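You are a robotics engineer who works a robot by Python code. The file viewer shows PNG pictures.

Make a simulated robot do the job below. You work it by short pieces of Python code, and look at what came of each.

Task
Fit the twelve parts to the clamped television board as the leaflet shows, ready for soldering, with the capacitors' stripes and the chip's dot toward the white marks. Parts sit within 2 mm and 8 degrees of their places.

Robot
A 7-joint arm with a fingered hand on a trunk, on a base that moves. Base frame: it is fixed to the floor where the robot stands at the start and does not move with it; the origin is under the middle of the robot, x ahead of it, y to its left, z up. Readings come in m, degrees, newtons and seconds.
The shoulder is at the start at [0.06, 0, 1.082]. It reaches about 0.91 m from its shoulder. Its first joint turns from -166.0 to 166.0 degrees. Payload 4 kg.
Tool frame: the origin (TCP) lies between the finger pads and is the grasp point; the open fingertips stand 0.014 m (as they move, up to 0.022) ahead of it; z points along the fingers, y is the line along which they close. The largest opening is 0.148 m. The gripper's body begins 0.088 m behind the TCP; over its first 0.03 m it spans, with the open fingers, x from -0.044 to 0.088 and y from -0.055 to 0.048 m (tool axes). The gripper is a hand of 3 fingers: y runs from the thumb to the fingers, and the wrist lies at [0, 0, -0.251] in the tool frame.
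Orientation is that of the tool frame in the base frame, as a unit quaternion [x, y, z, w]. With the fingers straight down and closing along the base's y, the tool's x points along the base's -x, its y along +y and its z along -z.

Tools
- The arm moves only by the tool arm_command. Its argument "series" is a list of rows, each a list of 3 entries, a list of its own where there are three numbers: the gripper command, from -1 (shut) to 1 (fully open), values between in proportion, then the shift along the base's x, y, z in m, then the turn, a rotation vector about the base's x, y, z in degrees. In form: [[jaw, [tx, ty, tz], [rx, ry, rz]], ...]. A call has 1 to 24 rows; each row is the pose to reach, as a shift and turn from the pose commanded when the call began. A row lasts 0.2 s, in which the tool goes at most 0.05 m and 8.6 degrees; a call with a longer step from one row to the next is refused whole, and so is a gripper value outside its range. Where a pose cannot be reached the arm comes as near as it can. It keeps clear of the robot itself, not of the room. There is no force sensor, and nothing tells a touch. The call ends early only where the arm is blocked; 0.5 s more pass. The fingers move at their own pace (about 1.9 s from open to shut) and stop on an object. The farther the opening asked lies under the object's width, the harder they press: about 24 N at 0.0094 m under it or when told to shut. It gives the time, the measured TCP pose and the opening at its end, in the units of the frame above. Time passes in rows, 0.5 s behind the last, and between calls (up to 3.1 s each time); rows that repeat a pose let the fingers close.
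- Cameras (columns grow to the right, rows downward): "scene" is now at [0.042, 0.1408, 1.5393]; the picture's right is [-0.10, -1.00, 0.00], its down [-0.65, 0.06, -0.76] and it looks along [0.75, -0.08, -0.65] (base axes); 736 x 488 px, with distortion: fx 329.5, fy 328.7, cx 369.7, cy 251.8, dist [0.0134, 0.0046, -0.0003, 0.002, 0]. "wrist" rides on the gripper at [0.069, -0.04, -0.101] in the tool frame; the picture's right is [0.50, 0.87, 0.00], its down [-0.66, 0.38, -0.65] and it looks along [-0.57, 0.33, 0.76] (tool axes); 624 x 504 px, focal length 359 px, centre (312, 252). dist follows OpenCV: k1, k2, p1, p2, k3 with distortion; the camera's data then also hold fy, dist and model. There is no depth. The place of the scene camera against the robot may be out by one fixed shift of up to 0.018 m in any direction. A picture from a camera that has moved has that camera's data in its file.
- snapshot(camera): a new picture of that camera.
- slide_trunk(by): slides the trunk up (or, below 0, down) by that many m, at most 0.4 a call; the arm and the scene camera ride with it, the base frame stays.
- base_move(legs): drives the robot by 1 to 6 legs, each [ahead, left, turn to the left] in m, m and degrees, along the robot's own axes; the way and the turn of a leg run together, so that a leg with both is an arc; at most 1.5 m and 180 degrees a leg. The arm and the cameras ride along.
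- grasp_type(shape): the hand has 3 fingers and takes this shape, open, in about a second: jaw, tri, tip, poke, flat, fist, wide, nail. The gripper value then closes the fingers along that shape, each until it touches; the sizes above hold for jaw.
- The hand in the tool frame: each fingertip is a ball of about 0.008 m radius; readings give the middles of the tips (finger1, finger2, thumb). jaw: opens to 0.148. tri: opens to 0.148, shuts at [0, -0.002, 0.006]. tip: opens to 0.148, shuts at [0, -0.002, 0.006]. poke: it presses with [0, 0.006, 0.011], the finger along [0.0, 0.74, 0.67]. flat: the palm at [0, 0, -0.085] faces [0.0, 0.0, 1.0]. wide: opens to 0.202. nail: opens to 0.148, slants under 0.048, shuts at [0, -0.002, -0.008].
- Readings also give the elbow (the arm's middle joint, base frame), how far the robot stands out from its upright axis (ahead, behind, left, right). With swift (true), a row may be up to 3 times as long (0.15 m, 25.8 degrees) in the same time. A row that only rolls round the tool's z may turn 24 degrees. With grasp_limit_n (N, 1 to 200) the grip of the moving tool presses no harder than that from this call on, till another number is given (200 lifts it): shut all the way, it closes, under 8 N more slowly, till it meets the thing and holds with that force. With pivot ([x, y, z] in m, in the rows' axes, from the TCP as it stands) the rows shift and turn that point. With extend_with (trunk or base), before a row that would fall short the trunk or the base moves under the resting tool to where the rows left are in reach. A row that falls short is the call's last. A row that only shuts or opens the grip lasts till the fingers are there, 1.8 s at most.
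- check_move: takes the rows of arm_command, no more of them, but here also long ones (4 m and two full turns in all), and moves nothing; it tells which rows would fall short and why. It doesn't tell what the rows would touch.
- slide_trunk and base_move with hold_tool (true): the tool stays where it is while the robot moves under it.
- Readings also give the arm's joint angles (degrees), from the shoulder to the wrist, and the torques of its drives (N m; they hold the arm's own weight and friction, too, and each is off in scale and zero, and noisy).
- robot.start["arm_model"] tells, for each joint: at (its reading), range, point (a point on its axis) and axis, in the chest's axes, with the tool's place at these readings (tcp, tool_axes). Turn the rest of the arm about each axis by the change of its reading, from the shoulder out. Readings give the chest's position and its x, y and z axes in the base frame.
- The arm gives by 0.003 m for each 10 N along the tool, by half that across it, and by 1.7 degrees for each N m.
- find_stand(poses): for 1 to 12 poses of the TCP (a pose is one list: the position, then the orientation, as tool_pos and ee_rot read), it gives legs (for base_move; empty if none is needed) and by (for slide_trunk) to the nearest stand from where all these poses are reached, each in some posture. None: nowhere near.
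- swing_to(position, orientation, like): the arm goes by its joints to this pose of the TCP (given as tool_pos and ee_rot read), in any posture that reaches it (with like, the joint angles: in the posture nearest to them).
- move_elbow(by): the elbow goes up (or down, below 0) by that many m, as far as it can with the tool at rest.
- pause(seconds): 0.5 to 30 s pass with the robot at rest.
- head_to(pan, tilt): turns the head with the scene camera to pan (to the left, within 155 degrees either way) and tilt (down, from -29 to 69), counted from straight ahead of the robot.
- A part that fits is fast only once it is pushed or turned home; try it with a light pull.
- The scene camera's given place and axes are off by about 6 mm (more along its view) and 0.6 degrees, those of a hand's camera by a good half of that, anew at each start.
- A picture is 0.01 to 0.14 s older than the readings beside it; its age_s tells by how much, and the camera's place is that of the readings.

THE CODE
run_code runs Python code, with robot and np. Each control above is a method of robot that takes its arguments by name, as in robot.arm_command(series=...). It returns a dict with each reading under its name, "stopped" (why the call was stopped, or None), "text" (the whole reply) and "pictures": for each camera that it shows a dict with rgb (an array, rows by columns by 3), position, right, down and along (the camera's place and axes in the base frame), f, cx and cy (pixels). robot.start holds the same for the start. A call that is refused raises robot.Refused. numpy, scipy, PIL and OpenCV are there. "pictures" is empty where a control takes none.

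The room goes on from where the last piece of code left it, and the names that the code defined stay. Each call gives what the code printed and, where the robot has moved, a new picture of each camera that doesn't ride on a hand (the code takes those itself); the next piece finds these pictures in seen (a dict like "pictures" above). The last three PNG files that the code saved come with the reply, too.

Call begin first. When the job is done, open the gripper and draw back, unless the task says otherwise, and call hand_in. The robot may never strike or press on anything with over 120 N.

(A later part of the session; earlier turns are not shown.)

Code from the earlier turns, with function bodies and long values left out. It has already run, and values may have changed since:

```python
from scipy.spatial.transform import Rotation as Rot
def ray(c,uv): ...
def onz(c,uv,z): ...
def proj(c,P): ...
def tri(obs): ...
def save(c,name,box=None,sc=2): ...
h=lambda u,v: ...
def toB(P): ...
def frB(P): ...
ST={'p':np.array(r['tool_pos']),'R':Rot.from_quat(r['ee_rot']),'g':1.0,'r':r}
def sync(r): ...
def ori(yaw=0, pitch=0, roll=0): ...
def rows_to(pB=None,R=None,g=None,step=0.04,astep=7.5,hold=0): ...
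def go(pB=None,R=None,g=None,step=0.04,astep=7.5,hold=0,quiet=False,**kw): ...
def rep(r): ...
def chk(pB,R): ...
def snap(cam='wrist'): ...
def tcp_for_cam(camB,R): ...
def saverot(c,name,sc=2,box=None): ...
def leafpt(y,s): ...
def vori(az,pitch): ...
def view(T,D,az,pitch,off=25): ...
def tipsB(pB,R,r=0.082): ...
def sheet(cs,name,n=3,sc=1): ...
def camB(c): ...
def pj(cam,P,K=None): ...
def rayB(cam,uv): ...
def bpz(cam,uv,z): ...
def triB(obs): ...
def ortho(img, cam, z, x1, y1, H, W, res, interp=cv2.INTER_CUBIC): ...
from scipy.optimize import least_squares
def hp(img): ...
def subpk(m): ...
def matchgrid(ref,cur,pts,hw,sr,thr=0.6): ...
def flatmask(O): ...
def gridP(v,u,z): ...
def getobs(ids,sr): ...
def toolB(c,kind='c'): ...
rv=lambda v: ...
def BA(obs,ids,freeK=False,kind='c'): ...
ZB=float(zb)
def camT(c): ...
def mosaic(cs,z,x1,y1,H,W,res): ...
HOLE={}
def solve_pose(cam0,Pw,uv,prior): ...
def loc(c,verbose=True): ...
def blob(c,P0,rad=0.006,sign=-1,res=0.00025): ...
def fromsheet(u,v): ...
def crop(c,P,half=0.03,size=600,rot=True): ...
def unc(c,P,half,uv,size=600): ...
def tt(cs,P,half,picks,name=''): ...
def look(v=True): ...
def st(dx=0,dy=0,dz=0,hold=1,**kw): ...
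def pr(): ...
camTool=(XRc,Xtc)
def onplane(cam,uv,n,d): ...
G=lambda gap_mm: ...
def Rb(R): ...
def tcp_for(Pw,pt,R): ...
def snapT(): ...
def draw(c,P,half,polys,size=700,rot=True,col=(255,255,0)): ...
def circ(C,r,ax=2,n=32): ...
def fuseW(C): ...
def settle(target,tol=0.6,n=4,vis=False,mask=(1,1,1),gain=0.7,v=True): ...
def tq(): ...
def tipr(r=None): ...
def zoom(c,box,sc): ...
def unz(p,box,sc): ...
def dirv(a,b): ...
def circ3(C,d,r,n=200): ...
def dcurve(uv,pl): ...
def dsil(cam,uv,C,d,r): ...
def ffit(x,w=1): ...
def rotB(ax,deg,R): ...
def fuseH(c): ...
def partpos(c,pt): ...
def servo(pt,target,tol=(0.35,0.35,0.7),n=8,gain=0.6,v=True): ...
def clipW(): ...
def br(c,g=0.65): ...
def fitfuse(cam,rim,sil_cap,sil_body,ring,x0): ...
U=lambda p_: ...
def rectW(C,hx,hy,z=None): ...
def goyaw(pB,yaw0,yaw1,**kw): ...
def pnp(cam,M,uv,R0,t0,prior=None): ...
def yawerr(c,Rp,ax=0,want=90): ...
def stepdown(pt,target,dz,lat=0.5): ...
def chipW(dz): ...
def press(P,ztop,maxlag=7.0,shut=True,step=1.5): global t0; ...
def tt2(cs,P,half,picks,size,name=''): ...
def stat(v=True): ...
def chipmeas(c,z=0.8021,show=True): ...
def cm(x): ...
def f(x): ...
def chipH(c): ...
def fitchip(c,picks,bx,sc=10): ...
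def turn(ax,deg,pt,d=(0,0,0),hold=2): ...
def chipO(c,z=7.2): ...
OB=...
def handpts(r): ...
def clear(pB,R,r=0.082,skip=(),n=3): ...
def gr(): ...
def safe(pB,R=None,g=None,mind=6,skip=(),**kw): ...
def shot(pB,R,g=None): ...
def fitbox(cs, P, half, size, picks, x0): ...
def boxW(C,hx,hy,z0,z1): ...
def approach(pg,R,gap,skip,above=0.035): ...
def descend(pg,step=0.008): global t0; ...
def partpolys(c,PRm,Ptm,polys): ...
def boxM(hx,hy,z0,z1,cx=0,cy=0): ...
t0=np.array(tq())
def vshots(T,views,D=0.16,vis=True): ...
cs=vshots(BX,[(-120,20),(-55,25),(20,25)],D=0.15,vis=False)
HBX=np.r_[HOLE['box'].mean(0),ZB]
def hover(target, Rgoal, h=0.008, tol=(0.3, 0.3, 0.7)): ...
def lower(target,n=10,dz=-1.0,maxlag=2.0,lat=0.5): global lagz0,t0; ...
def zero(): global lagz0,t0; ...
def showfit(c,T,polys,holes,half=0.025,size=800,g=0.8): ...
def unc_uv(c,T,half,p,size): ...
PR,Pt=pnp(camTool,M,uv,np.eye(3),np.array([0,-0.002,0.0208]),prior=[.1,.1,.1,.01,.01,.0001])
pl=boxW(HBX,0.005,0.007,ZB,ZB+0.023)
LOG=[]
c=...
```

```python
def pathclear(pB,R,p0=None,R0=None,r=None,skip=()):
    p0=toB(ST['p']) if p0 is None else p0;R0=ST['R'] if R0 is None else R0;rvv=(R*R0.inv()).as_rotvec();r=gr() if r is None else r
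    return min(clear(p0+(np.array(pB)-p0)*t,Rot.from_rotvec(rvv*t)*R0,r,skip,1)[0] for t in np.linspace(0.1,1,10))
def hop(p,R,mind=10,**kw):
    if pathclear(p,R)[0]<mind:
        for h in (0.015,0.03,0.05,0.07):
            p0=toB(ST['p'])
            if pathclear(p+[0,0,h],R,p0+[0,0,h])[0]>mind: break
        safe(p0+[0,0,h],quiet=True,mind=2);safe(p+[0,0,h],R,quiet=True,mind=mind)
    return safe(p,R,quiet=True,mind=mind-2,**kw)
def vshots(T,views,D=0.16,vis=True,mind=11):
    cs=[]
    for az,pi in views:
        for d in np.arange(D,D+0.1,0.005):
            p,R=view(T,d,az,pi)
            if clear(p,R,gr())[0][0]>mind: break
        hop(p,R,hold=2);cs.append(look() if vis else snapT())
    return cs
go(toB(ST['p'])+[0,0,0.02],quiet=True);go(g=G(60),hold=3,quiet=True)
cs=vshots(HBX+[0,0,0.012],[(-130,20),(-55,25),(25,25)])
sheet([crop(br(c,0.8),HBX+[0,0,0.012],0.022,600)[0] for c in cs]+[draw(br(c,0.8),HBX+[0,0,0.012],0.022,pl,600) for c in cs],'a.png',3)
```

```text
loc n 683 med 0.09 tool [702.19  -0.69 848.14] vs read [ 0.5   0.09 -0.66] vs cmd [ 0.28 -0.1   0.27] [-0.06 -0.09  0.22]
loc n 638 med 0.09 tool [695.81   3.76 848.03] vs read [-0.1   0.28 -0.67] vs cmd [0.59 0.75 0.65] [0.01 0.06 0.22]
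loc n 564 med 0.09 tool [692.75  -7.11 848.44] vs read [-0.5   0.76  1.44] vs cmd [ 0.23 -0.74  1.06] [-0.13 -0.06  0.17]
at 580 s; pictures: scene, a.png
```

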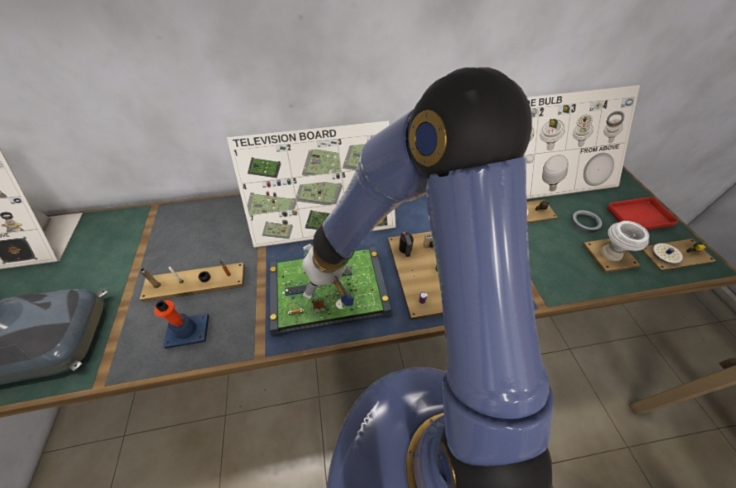

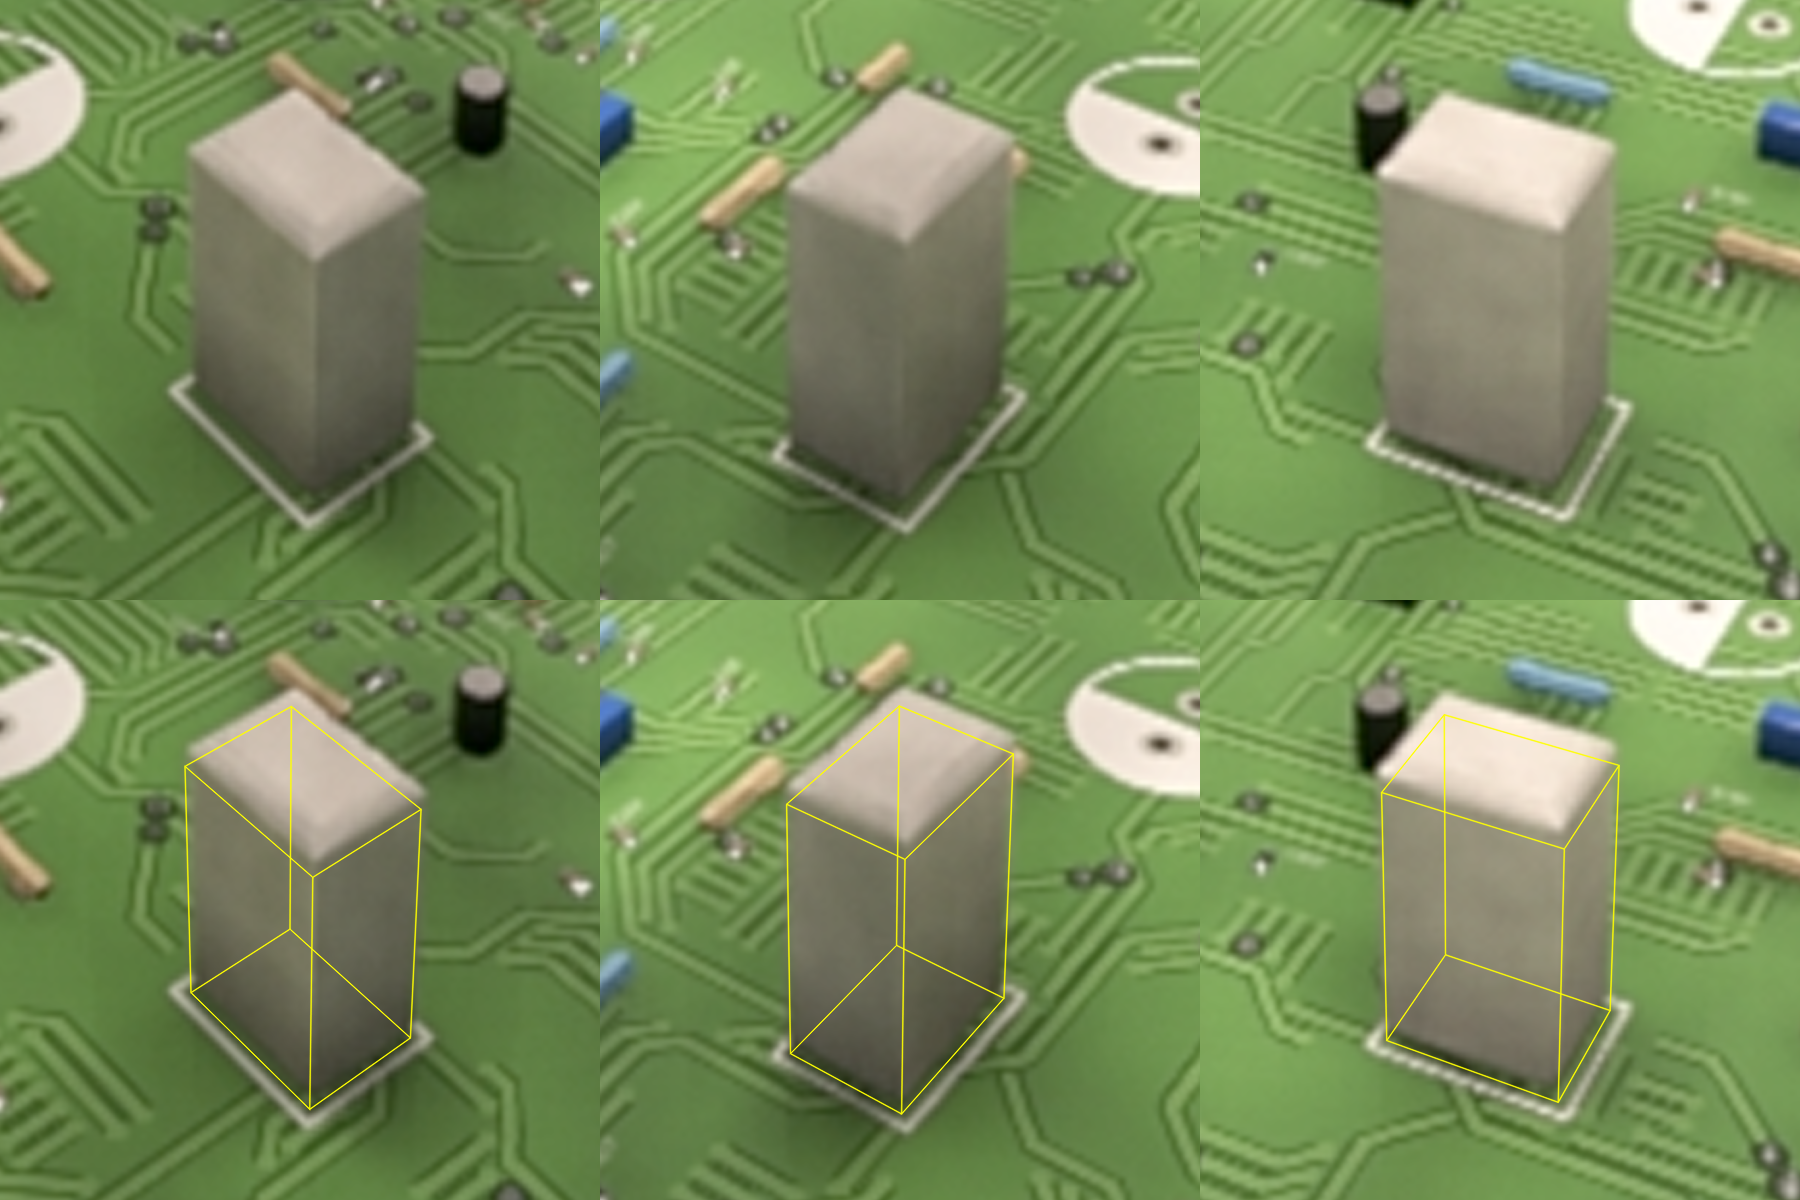

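```python
hop(HBX+[0,0,0.07],ori(-90))
c=press(HBX+[0.0015,0,0],ZB+0.026,maxlag=8,step=1.2)
c2=look()
sheet([draw(br(k,0.8),HBX+[0,0,0.012],0.022,pl,600) for k in (c,c2)],'a.png',2)
```

```text
servo 3 err [-0.59  0.81 -0.06] ok True tq [0.47, -12.25, 3.56, -4.38, -0.02, -0.01, 0.03] gap 0.0
tipz 816.85 xy [-0.3  0.9] lag -0.2 dq2 0.1 True
tipz 816.69 xy [0.5 0.8] lag 0.8 dq2 1.2 True
tipz 816.55 xy [0.6 0.7] lag 1.9 dq2 2.7 True
tipz 816.37 xy [0.8 0.6] lag 2.9 dq2 3.0 True
tipz 816.29 xy [0.9 0.5] lag 4.0 dq2 3.9 True
tipz 816.22 xy [0.9 0.4] lag 5.1 dq2 4.4 True
tipz 816.15 xy [0.9 0.4] lag 6.3 dq2 5.2 True
tipz 816.08 xy [0.9 0.3] lag 7.4 dq2 6.0 True
tipz 815.93 xy [0.5 0.2] lag 8.4 dq2 7.7 True
loc n 714 med 0.09 tool [701.37  -2.79 843.07] vs read [-0.51  0.    0.57] vs cmd [ 0.78 -0.17  0.74] [ 0.04 -0.18  0.16]
at 595 s; pictures: scene, a.png
```

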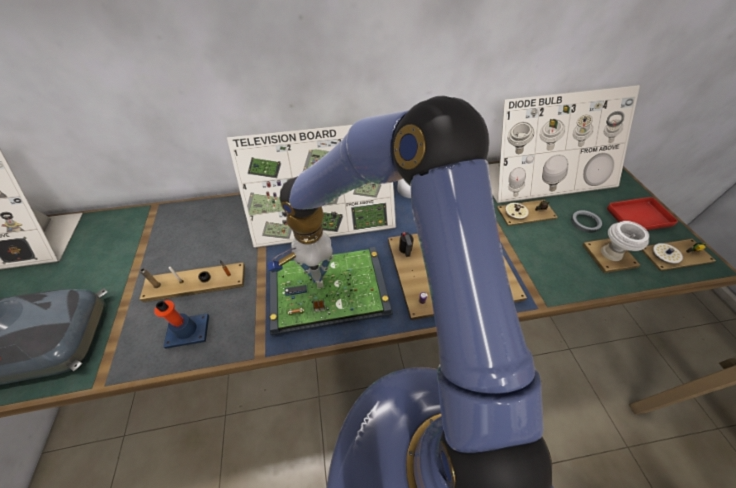

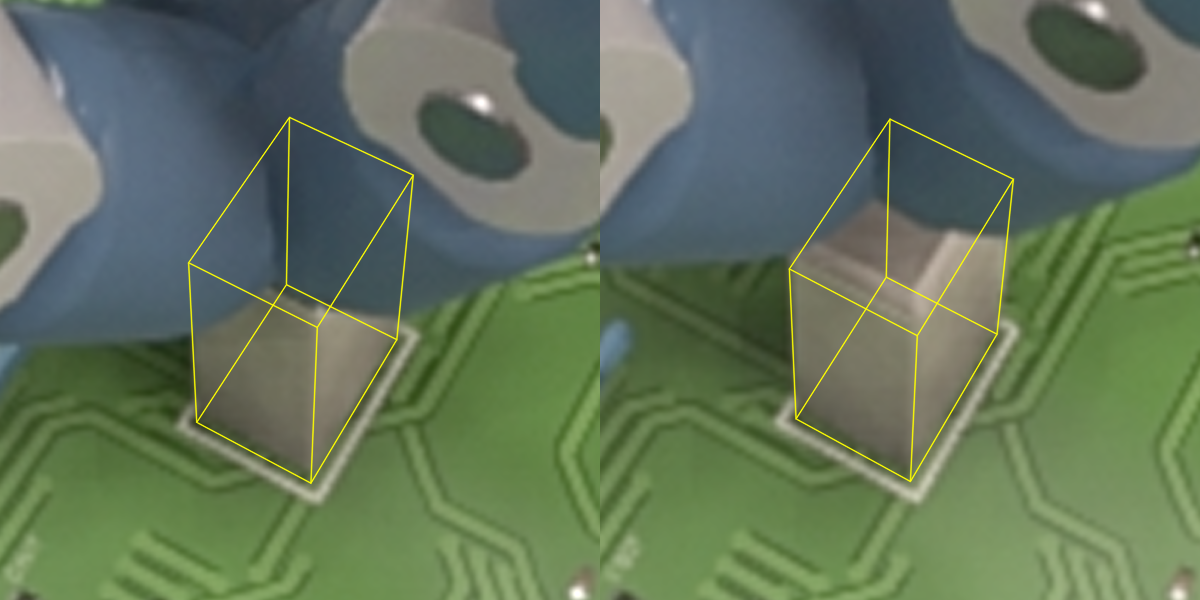

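```python
OB['box']=(HBX[0],HBX[1],0.005,0.007,ZB+0.026)
go(toB(ST['p'])+[0,0,0.05],step=0.02,quiet=True)
safe(np.array([0.68,-0.2,0.9]),ori(-90),G(60),quiet=True)
safe(np.array([0.68,-0.39,0.89]),ori(-90),quiet=True)
RD_=np.array([0.7052,-0.398,0.789])
cs=vshots(RD_,[(-140,15),(-90,22),(-20,20)],D=0.15,vis=False)
sheet([crop(br(c,0.7),RD_,0.022,640)[0] for c in cs],'a.png',3)
```

```text
at 607 s; pictures: scene, a.png
```

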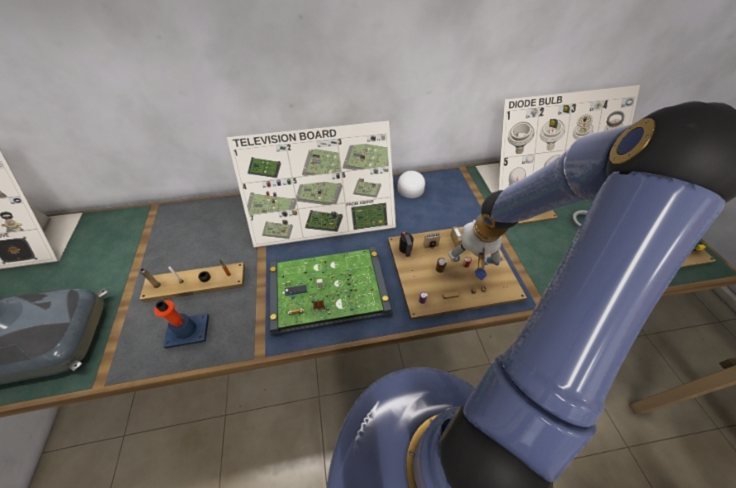

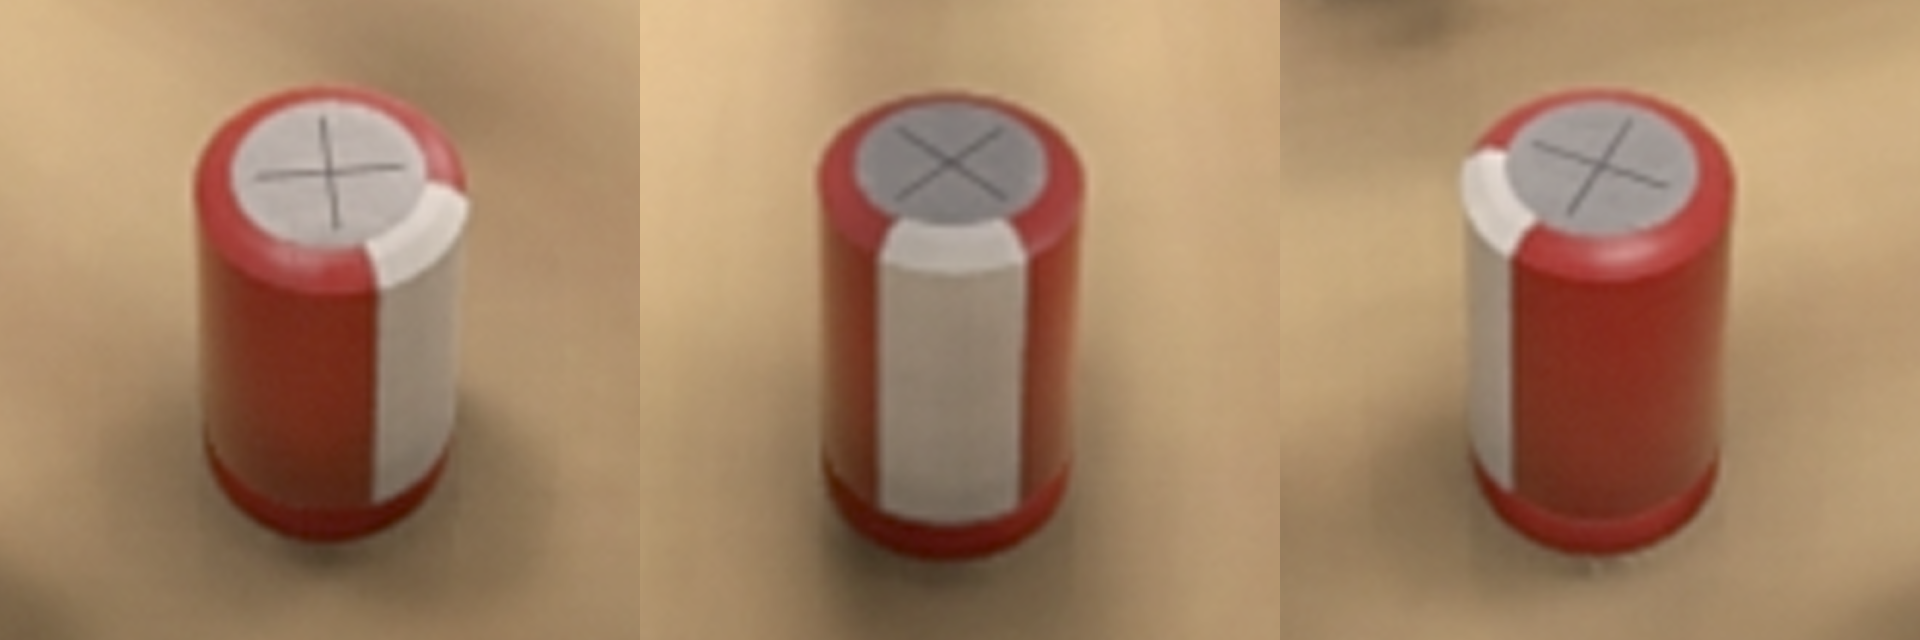

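```python
def capM(q):
    # q: a, ri, r, phi, hs (shoulder below top), hb (stripe bottom below top), hi ; frame: origin top centre, z up, stripe to +y
    a,ri,r,phi,hs,hb,hi=q;d={'c':(0,0,0)}
    for an in (45,135,225,315): d[an]=(a*np.cos(np.radians(an)),a*np.sin(np.radians(an)),0)
    for s,nm in ((-1,'m'),(1,'p')):
        an=np.radians(90+s*phi);u=np.array([np.cos(an),np.sin(an),0])
        d['i'+nm]=u*ri+[0,0,-hi];d['s'+nm]=u*r+[0,0,-hs];d['b'+nm]=u*r+[0,0,-hb]
    return {k:np.array(v,float) for k,v in d.items()}
def fitcap(cs,P,half,size,pks,x0,q0,fixq=False):
    n=len(cs)
    def f(x):
        q=q0 if fixq else x[4:11];m=capM(q);Rz=Rot.from_euler('z',x[3],degrees=True).as_matrix();o=[]
        for j,(c,pk) in enumerate(zip(cs,pks)):
            cam=(c['cam'][0],c['cam'][1]+x[11+3*j:14+3*j]/1000)
            for k,uv in pk.items(): o+=list((pj(cam,(Rz@m[k]+x[:3])/1000)-unc(c,P,half,uv,size)[1])/0.3)
        return np.r_[o,x[11:]/0.6,(x[4:11]-q0)*1e-3]
    s=least_squares(f,np.r_[x0,q0,np.zeros(3*n)]);x=s.x
    print('top',x[:3].round(2),'yaw',x[3].round(1),'q',x[4:11].round(2),'off',x[11:].round(1),'res',(np.abs(s.fun[:-3*n-7]).max()*.3).round(2))
    return x[:4],x[4:11]
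pks=[{'c':(330,173),225:(323,117),45:(337,229),315:(256,178),135:(404,166),'im':(364,243),'ip':(427,183),'sm':(381,289),'sp':(468,203),'bm':(373,502)},
{'c':(311,163),315:(257,127),225:(363,127),45:(257,201),135:(367,199),'im':(259,217),'ip':(366,217),'sm':(240,261),'sp':(387,259),'bm':(240,511),'bp':(382,509)},
{'c':(323,165),315:(352,118),135:(289,215),45:(252,144),225:(390,187),'im':(228,151),'ip':(257,220),'sm':(181,170),'sp':(233,257),'bp':(232,491)}]
xr,QS=fitcap(cs,RD_,0.022,640,pks,[705,-398,802,0],np.array([5,6.5,9,32,1.5,24,0]))
def cappolys(top,yaw,q,H=None):
    m=capM(q);Rz=Rot.from_euler('z',yaw,degrees=True).as_matrix()
    P=[[m[45],m[225]],[m[135],m[315]],[m['im'],m['sm'],m['bm']],[m['ip'],m['sp'],m['bp']],circ([0,0,-q[4]],q[2]),circ([0,0,-q[5]],q[2])]
    if H: P.append(circ([0,0,-H],q[2]-1))
    return [(np.array(p)@Rz.T+top)/1000 for p in P]
sheet([draw(br(c,0.7),RD_,0.022,cappolys(xr[:3],xr[3],QS,27),640) for c in cs],'a.png',3)
```

```text
top [ 705.27 -397.49  803.34] yaw 0.5 q [ 4.94  6.38  9.08 30.56  1.35 22.9  -0.11] off [ 0.7  0.3  0.  -0.7 -0.7 -0.4  0.   0.4  0.3] res 1.07
at 607 s; pictures: a.png
```

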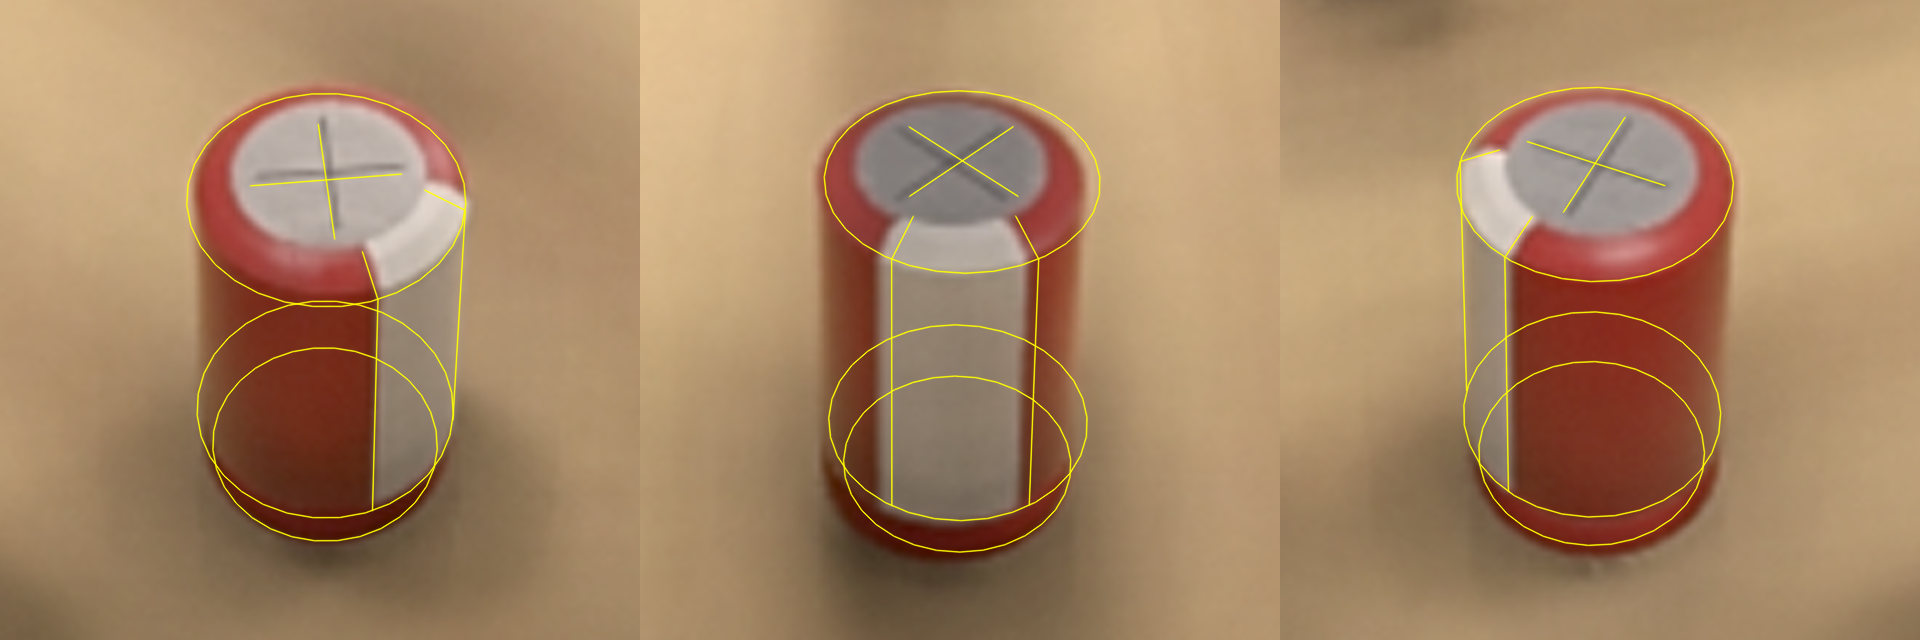

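```python
R=ori(-120)
top=xr[:3]/1000
pg=top+[0,0,-0.0065]
hop(pg+[0,0,0.065],R)
c=approach(pg,R,30,skip=('redT',))
a0=draw(br(c,0.7),RD_,0.03,cappolys(xr[:3],xr[3],QS,27),700)
c=descend(pg)
print(c['tool'][1]*1000,toB(ST['p'])*1000,tipr())
sheet([a0,draw(br(c,0.7),RD_,0.03,cappolys(xr[:3],xr[3],QS,27),700)],'a.png',2)
```

```text
clear [(6.8, 'tray'), (8.9, 'tunT'), (18.3, 'table')]
settle 2 [-1.75  0.47  1.06] cmd-target [-2.51 -0.09  0.76]
settle 1 [ 0.51 -0.6   0.36] cmd-target [-0.6   0.58  0.07]
dq [ 0.  -0.8  0.2  0.4  0.   0.   0. ]
[ 705.7832 -398.0875  797.2   ] [ 704.6792 -396.9109  796.9093] (array([22.6, 23.6, 23.2]), array([5.8, 6.4, 6.2]), 0.0284)
at 615 s; pictures: scene, a.png
```

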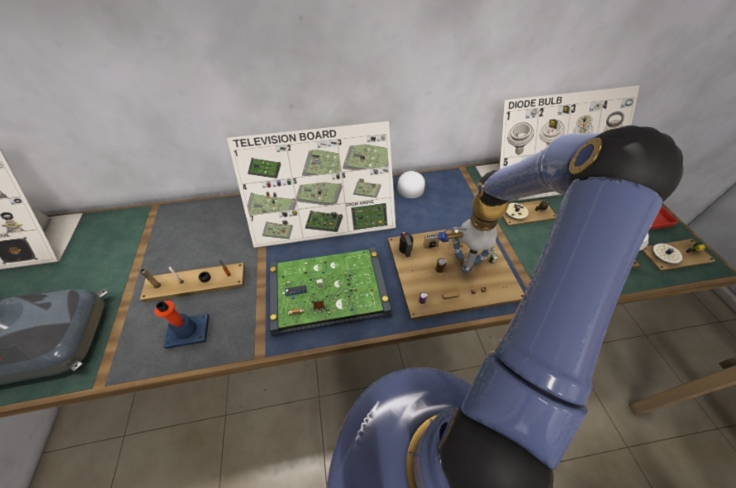

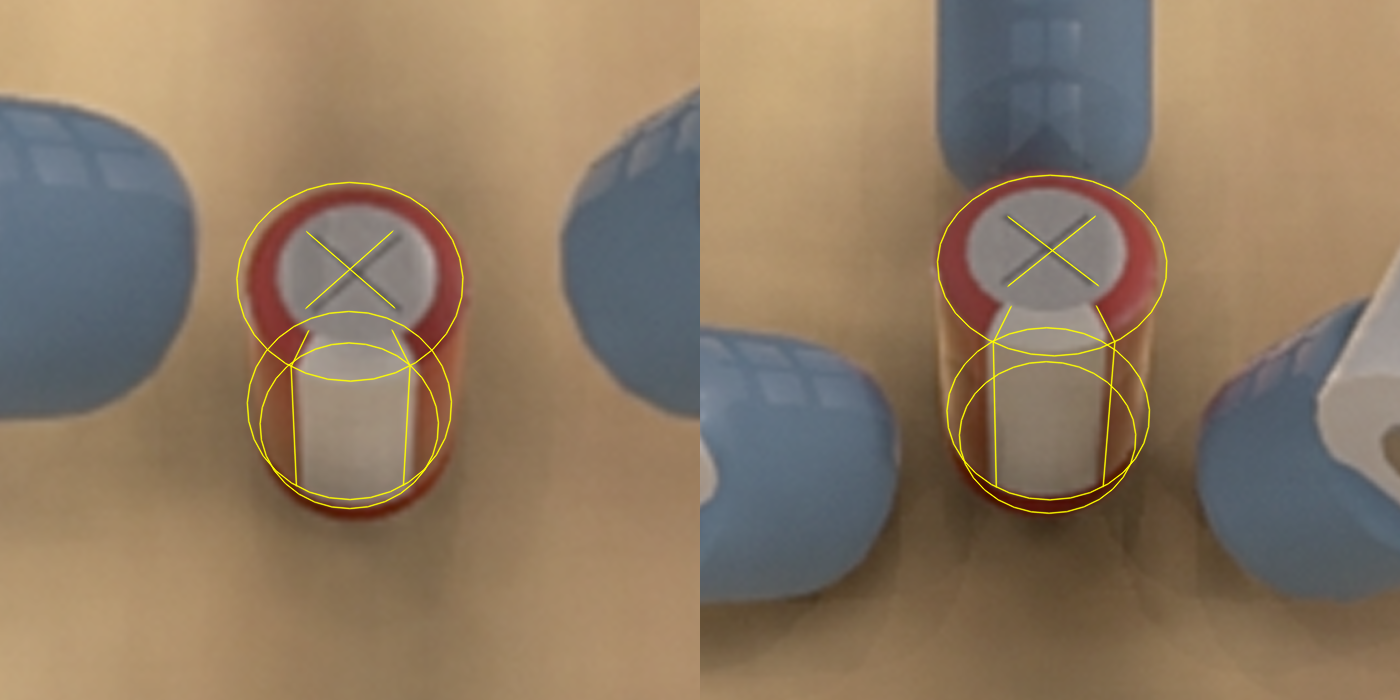

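```python
c_pre=c
go(g=G(7),hold=10,quiet=True,grasp_limit_n=10)
c1=snapT();print(tipr(),(np.array(tq())-t0).round(1),c1['tool'][1]*1000)
go(toB(ST['p'])+[0,0,0.012],step=0.003,hold=1,quiet=True)
c2=snapT();print(tipr(),(np.array(tq())-t0).round(1))
box=(267,160,357,270)
sheet([zoom(br(k,0.7),box,7) for k in (c_pre,c1,c2)],'a.png',3)
```

```text
(array([14.9, 13.5, 13.6]), array([4.9, 5.5, 5.2]), 0.0147) [ 0.2 -0.7  0.3  0.1  0.1  0.1 -0. ] [ 705.8719 -398.1338  797.3   ]
(array([14.9, 13.5, 13.6]), array([4.9, 5.5, 5.2]), 0.0147) [ 0.  -0.4  0.4 -0.3  0.1  0.2 -0.1]
at 620 s; pictures: scene, a.png
```

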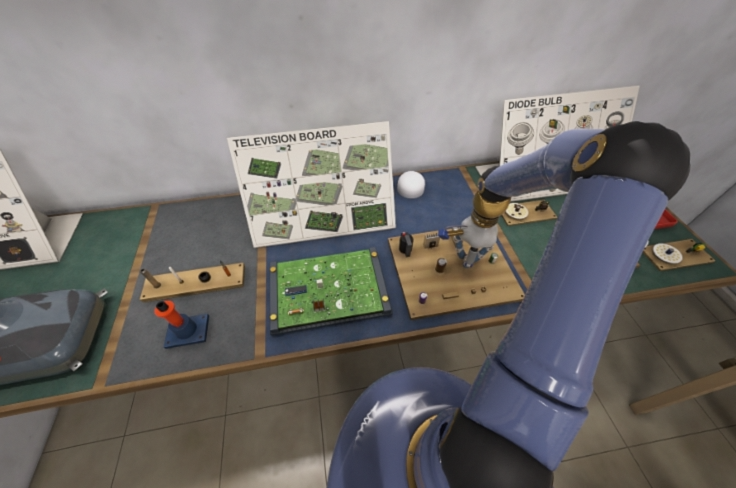

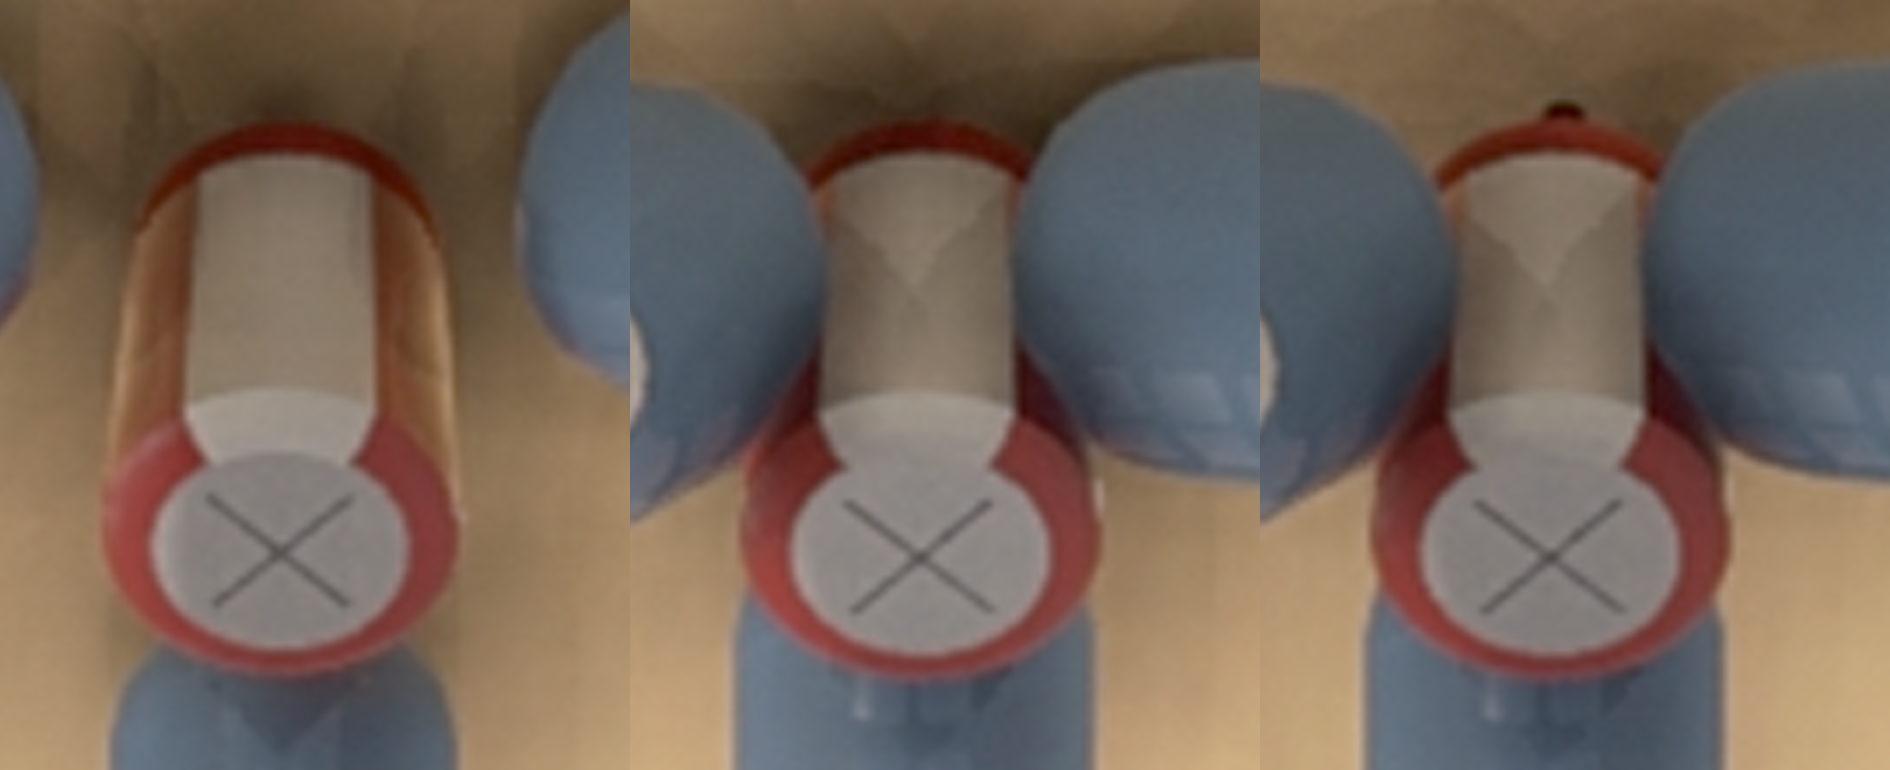

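```python
del OB['redT']
HR=np.r_[HOLE['red'].mean(0),ZB]
go(toB(ST['p'])+[0,0,0.08],step=0.015,quiet=True)
safe(np.array([0.70,-0.2,0.895]),quiet=True,step=0.03)
safe(HR+[0,0,0.10],quiet=True,step=0.03)
safe(HR+[0,0,0.045],quiet=True,step=0.015,hold=2)
c=look();print(tipr())
box=(272,165,352,265)
sheet([zoom(br(c_pre,0.7),box,11),zoom(br(c,0.8),box,11)],'a.png',2)
```

```text
loc n 499 med 0.11 tool [760.02  -2.88 836.27] vs read [ 0.6  -0.92  0.37] vs cmd [ 0.58 -1.56  0.91] [ 0.14 -0.    0.08]
(array([14.9, 13.5, 13.2]), array([4.9, 5.5, 4.4]), 0.0147)
at 626 s; pictures: scene, a.png
```

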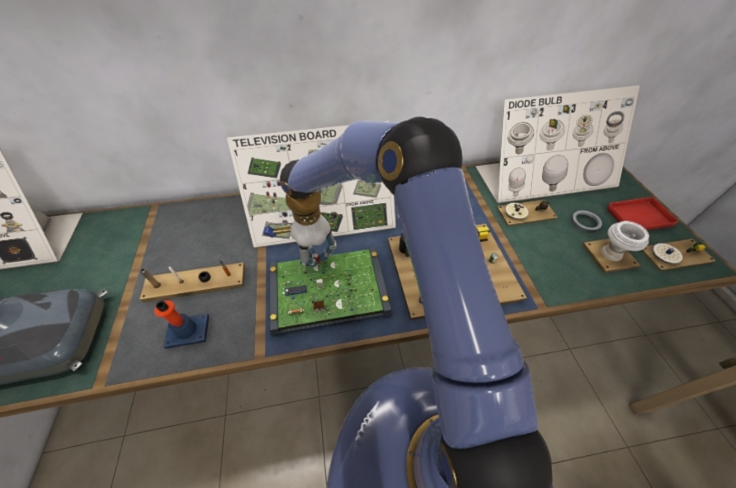

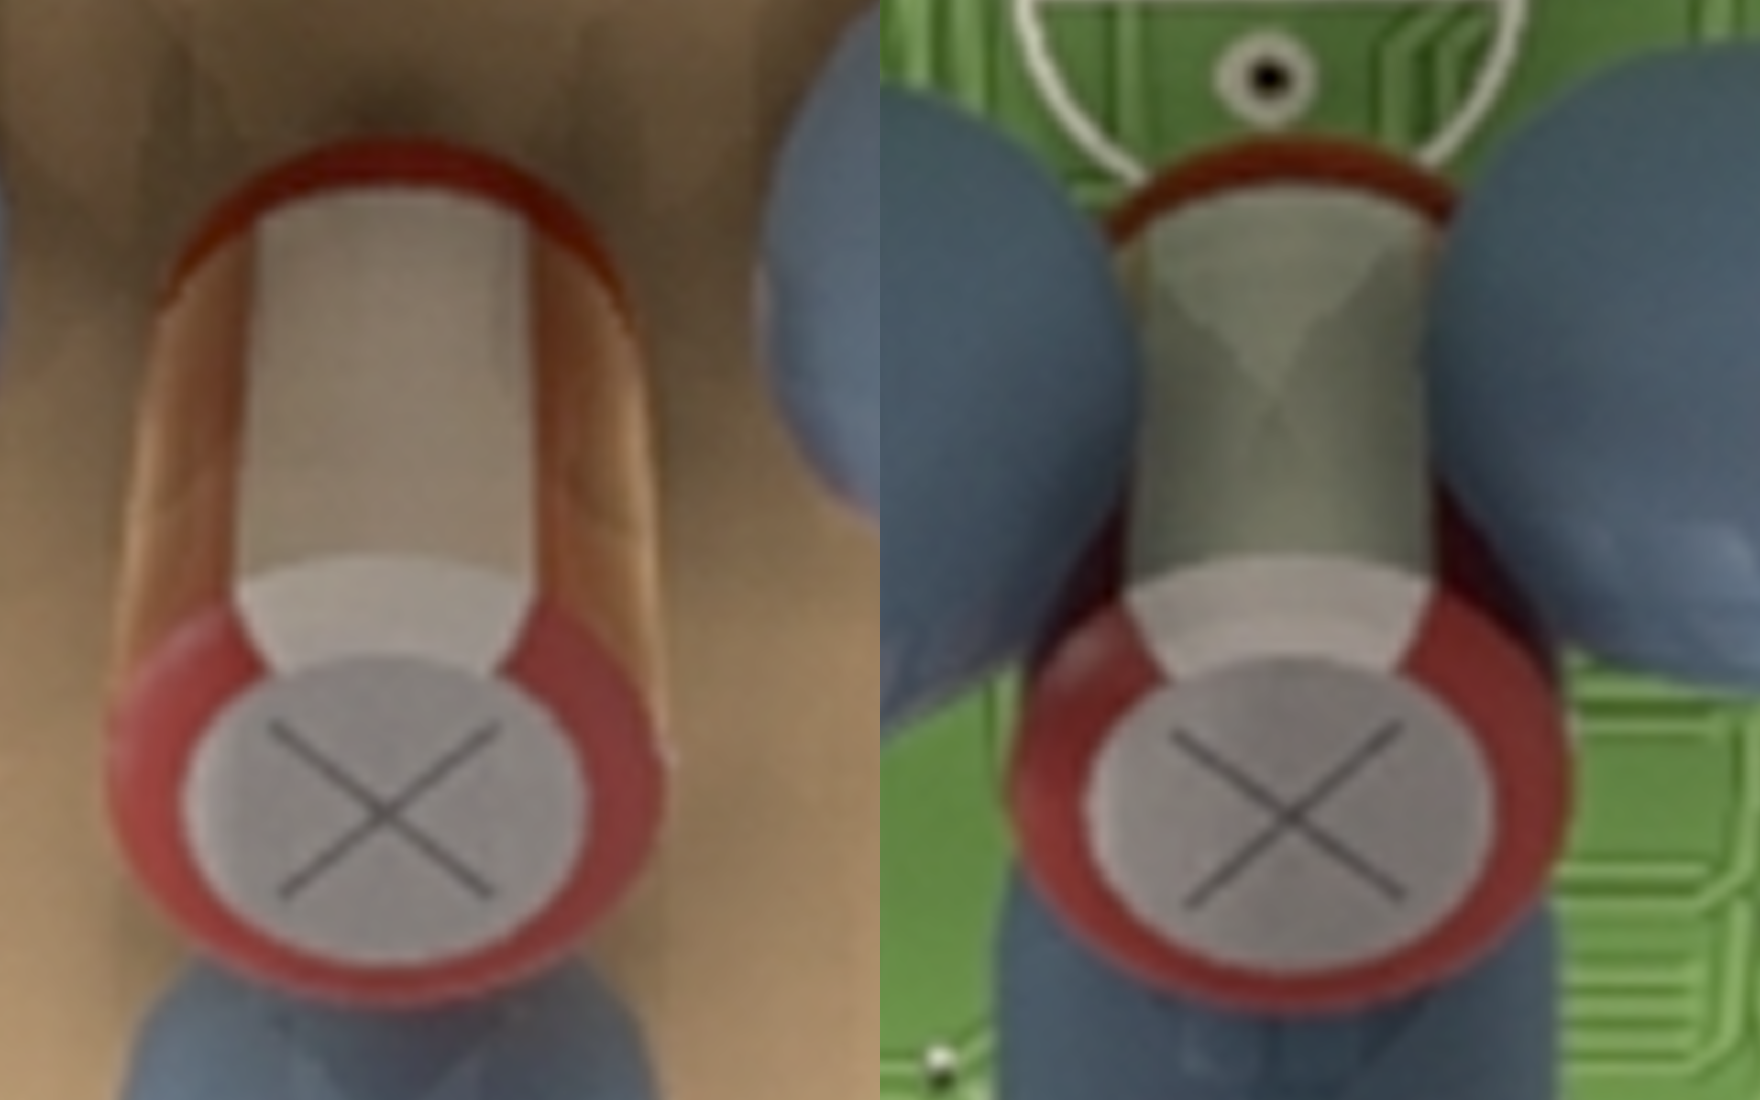

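```python
HT=28.5
def cappnp(pk,box,sc,R0,t0,q,HT,prior=None):
    m=capM(q);M=[m[k]+[0,0,HT] for k in pk];uv=unz(list(pk.values()),box,sc)
    return pnp(camTool,M,uv,R0,t0,prior)
pre={'c':(385,813),45:(499,724),135:(269,721),225:(279,898),315:(494,898),'im':(494,674),'ip':(277,672),'sm':(535,588),'sp':(236,585),'bm':(526,216),'bp':(258,218)}
now={'c':(412,817),45:(523,720),135:(290,731),225:(306,909),315:(526,899),'im':(514,672),'ip':(294,682),'sm':(555,585),'sp':(246,594),'bm':(543,212),'bp':(270,222)}
R0=Rb(ori(-120)).T
A=cappnp(pre,box,11,R0,np.array([0,0,0.0225]),QS,HT)
print('reading',c_pre['tool'][0].T@(np.r_[xr[:2],xr[2]-HT]/1000-c_pre['tool'][1])*1000)
B=cappnp(now,box,11,R0,np.array([0,0,0.0225]),QS,HT)
print(np.array(ST['r']['fingertips'])*1000)
```

```text
pos [-0.19  0.01 23.3 ] rot [0.2 0.2 0.4] res 0.27 sd [0.3 0.3 0.4] [0.29 0.19 0.52]
reading [ 0.2325 -0.7058 22.3602]
pos [ 0.99  0.33 21.78] rot [ 0.1 -0.  -2.3] res 0.41 sd [0.3 0.3 0.4] [0.28 0.18 0.51]
[[ 13.3   6.8   4.9]
 [-11.3   7.3   5.5]
 [ -0.7 -13.2   4.4]]
at 626 s; pictures: none, as the robot has not moved
```

```python
PR=B[0];Pt=np.array([0.68,0.48,22.3])/1000
c=hover(HR,np.eye(3),h=0.0075,tol=(.25,.25,.7));zero()
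LOG=[c]
def lower2(target,n,dz=-0.8,maxlag=3.0,lat=0.5,zmin=-0.5):
    for k in range(n):
        c=stepdown(Pt,target,dz,lat);LOG.append(c)
        lag=(c['tool'][1]-toB(ST['p']))[2]*1000-lagz0
        if lag>maxlag or (partpos(c,Pt)-target)[2]*1000<zmin: break
    return c
c=lower2(HR,9)
def capshow(cs,T,q,HT,half=0.025,size=600,g=0.8):
    pl=cappolys(T*1000+[0,0,HT],0,q,HT-1.5)
    ims=[]
    for c in cs:
        ph=partpolys(c,PR,Pt,[p*1000 for p in cappolys(np.array([0,0,HT]),0,q,HT-1.5)])
        ims.append(draw(br(c,g),T+[0,0,0.014],half,ph,size))
    ims+=[draw(br(c,g),T+[0,0,0.014],half,pl,size,col=(0,255,255)) for c in cs]
    sheet(ims,'a.png',len(cs))
capshow([LOG[0],LOG[-3],LOG[-1]],HR,QS,HT)
```

```text
rot fix [-0.14 -0.05 -2.41]
servo 2 err [-0.02 -0.01 -0.2 ] ok True tq [0.37, -13.31, 3.56, -5.25, 0.08, 0.13, 0.0] gap 0.0147
rot left [0.1  0.12 0.05]
lag0 -0.02
part [0.2  0.28 6.85] lag [ 0.7 -0.3  0.3] dq [ 0.1 -0.  -0.1  0.1 -0.1 -0.1] (array([14.9, 13.5, 13.2]), array([4.9, 5.5, 4.4]), 0.0147)
part [ 0.12 -0.39  5.78] lag [ 0.7 -0.8  0.1] dq [ 0.6  0.  -0.3  0.5 -0.2 -0.1] (array([15.1, 13.5, 13.2]), array([5.1, 5.5, 4.4]), 0.0147)
part [ 0.12 -0.39  5.02] lag [ 0.8 -1.   0.1] dq [ 0.1  0.3 -0.5  0.5 -0.1 -0.2] (array([15.1, 13.5, 13.2]), array([5.1, 5.5, 4.4]), 0.0147)
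part [ 0.1  -0.37  5.01] lag [ 0.8 -1.2  0.9] dq [ 0.2  0.5 -0.3  0.6 -0.1 -0.1] (array([15.1, 13.5, 13.2]), array([5.1, 5.5, 4.4]), 0.0147)
part [ 0.11 -0.32  4.52] lag [ 0.9 -1.3  1.2] dq [ 0.2  0.6 -0.4  0.8 -0.1 -0.2] (array([15.1, 13.5, 13.2]), array([5.1, 5.5, 4.4]), 0.0147)
part [0.24 0.31 3.7 ] lag [ 1.1 -0.8  1.2] dq [-0.3  1.1 -0.3  0.8 -0.  -0.4] (array([15.1, 13.5, 13.2]), array([5.1, 5.5, 4.4]), 0.0147)
part [0.23 0.25 3.72] lag [ 1.2 -0.7  2. ] dq [-0.1  1.  -0.1  1.   0.  -0.5] (array([15.1, 14.6, 13.2]), array([5.1, 6. , 4.4]), 0.0145)
part [-0.29  0.14  3.13] lag [ 0.8 -0.7  2.2] dq [ 0.2  2.1 -0.6  1.4  0.1 -0.2] (array([15.1, 14.6, 13.2]), array([5.1, 6. , 4.4]), 0.0143)
part [-0.03 -0.01  2.82] lag [ 0.9 -0.8  2.7] dq [ 0.2  2.  -0.6  1.5 -0.  -0.2] (array([15.1, 14.6, 13.2]), array([5.1, 6. , 4.4]), 0.0143)
at 633 s; pictures: scene, a.png
```

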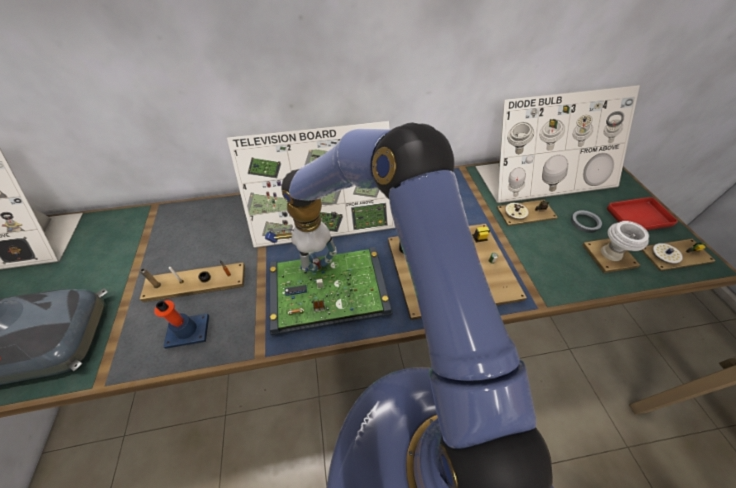

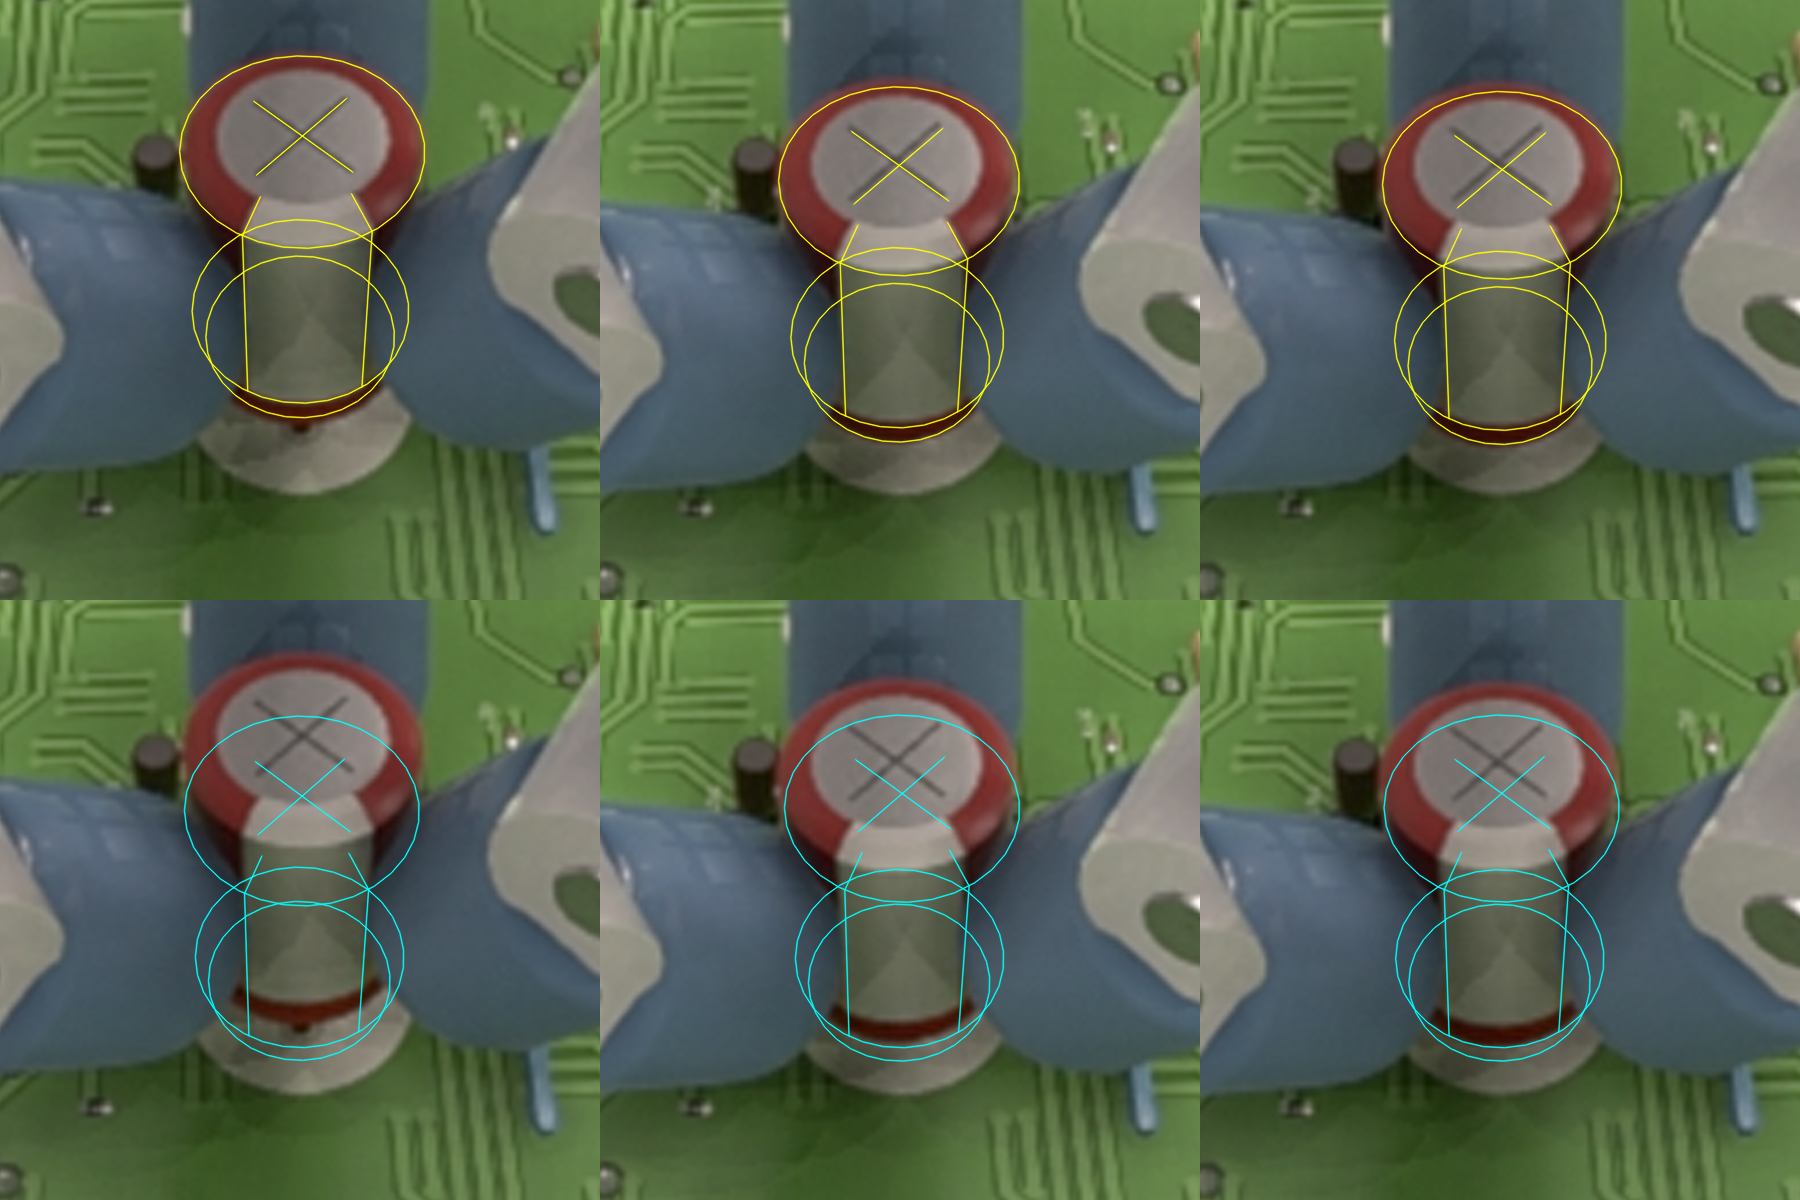

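```python
c=lower2(HR,4,maxlag=4.5,lat=0.3)
capshow(LOG[-3:],HR,QS,HT)
```

```text
part [-0.48  0.    1.87] lag [ 0.4 -0.8  2.6] dq [-0.2  2.4 -1.   2.6  0.   0. ] (array([15.1, 14.6, 13.2]), array([5.1, 6. , 4.4]), 0.0143)
part [-0.19 -0.04  1.62] lag [ 0.5 -0.9  3.1] dq [ 0.2  2.7 -0.9  2.3 -0.  -0.1] (array([15.1, 14.6, 13.2]), array([5.1, 6. , 4.4]), 0.0143)
part [-0.12 -0.15 -0.2 ] lag [ 0.6 -1.   2.1] dq [ 0.2  2.4 -0.8  1.7 -0.1 -0.1] (array([15.1, 14.6, 13.2]), array([5.1, 6. , 4.4]), 0.0144)
part [-0.15 -0.18 -0.85] lag [ 0.5 -1.   2.2] dq [ 0.3  2.3 -1.2  1.9 -0.2 -0. ] (array([15.1, 14.6, 13.2]), array([5.1, 6. , 4.4]), 0.0144)
at 635 s; pictures: scene, a.png
```

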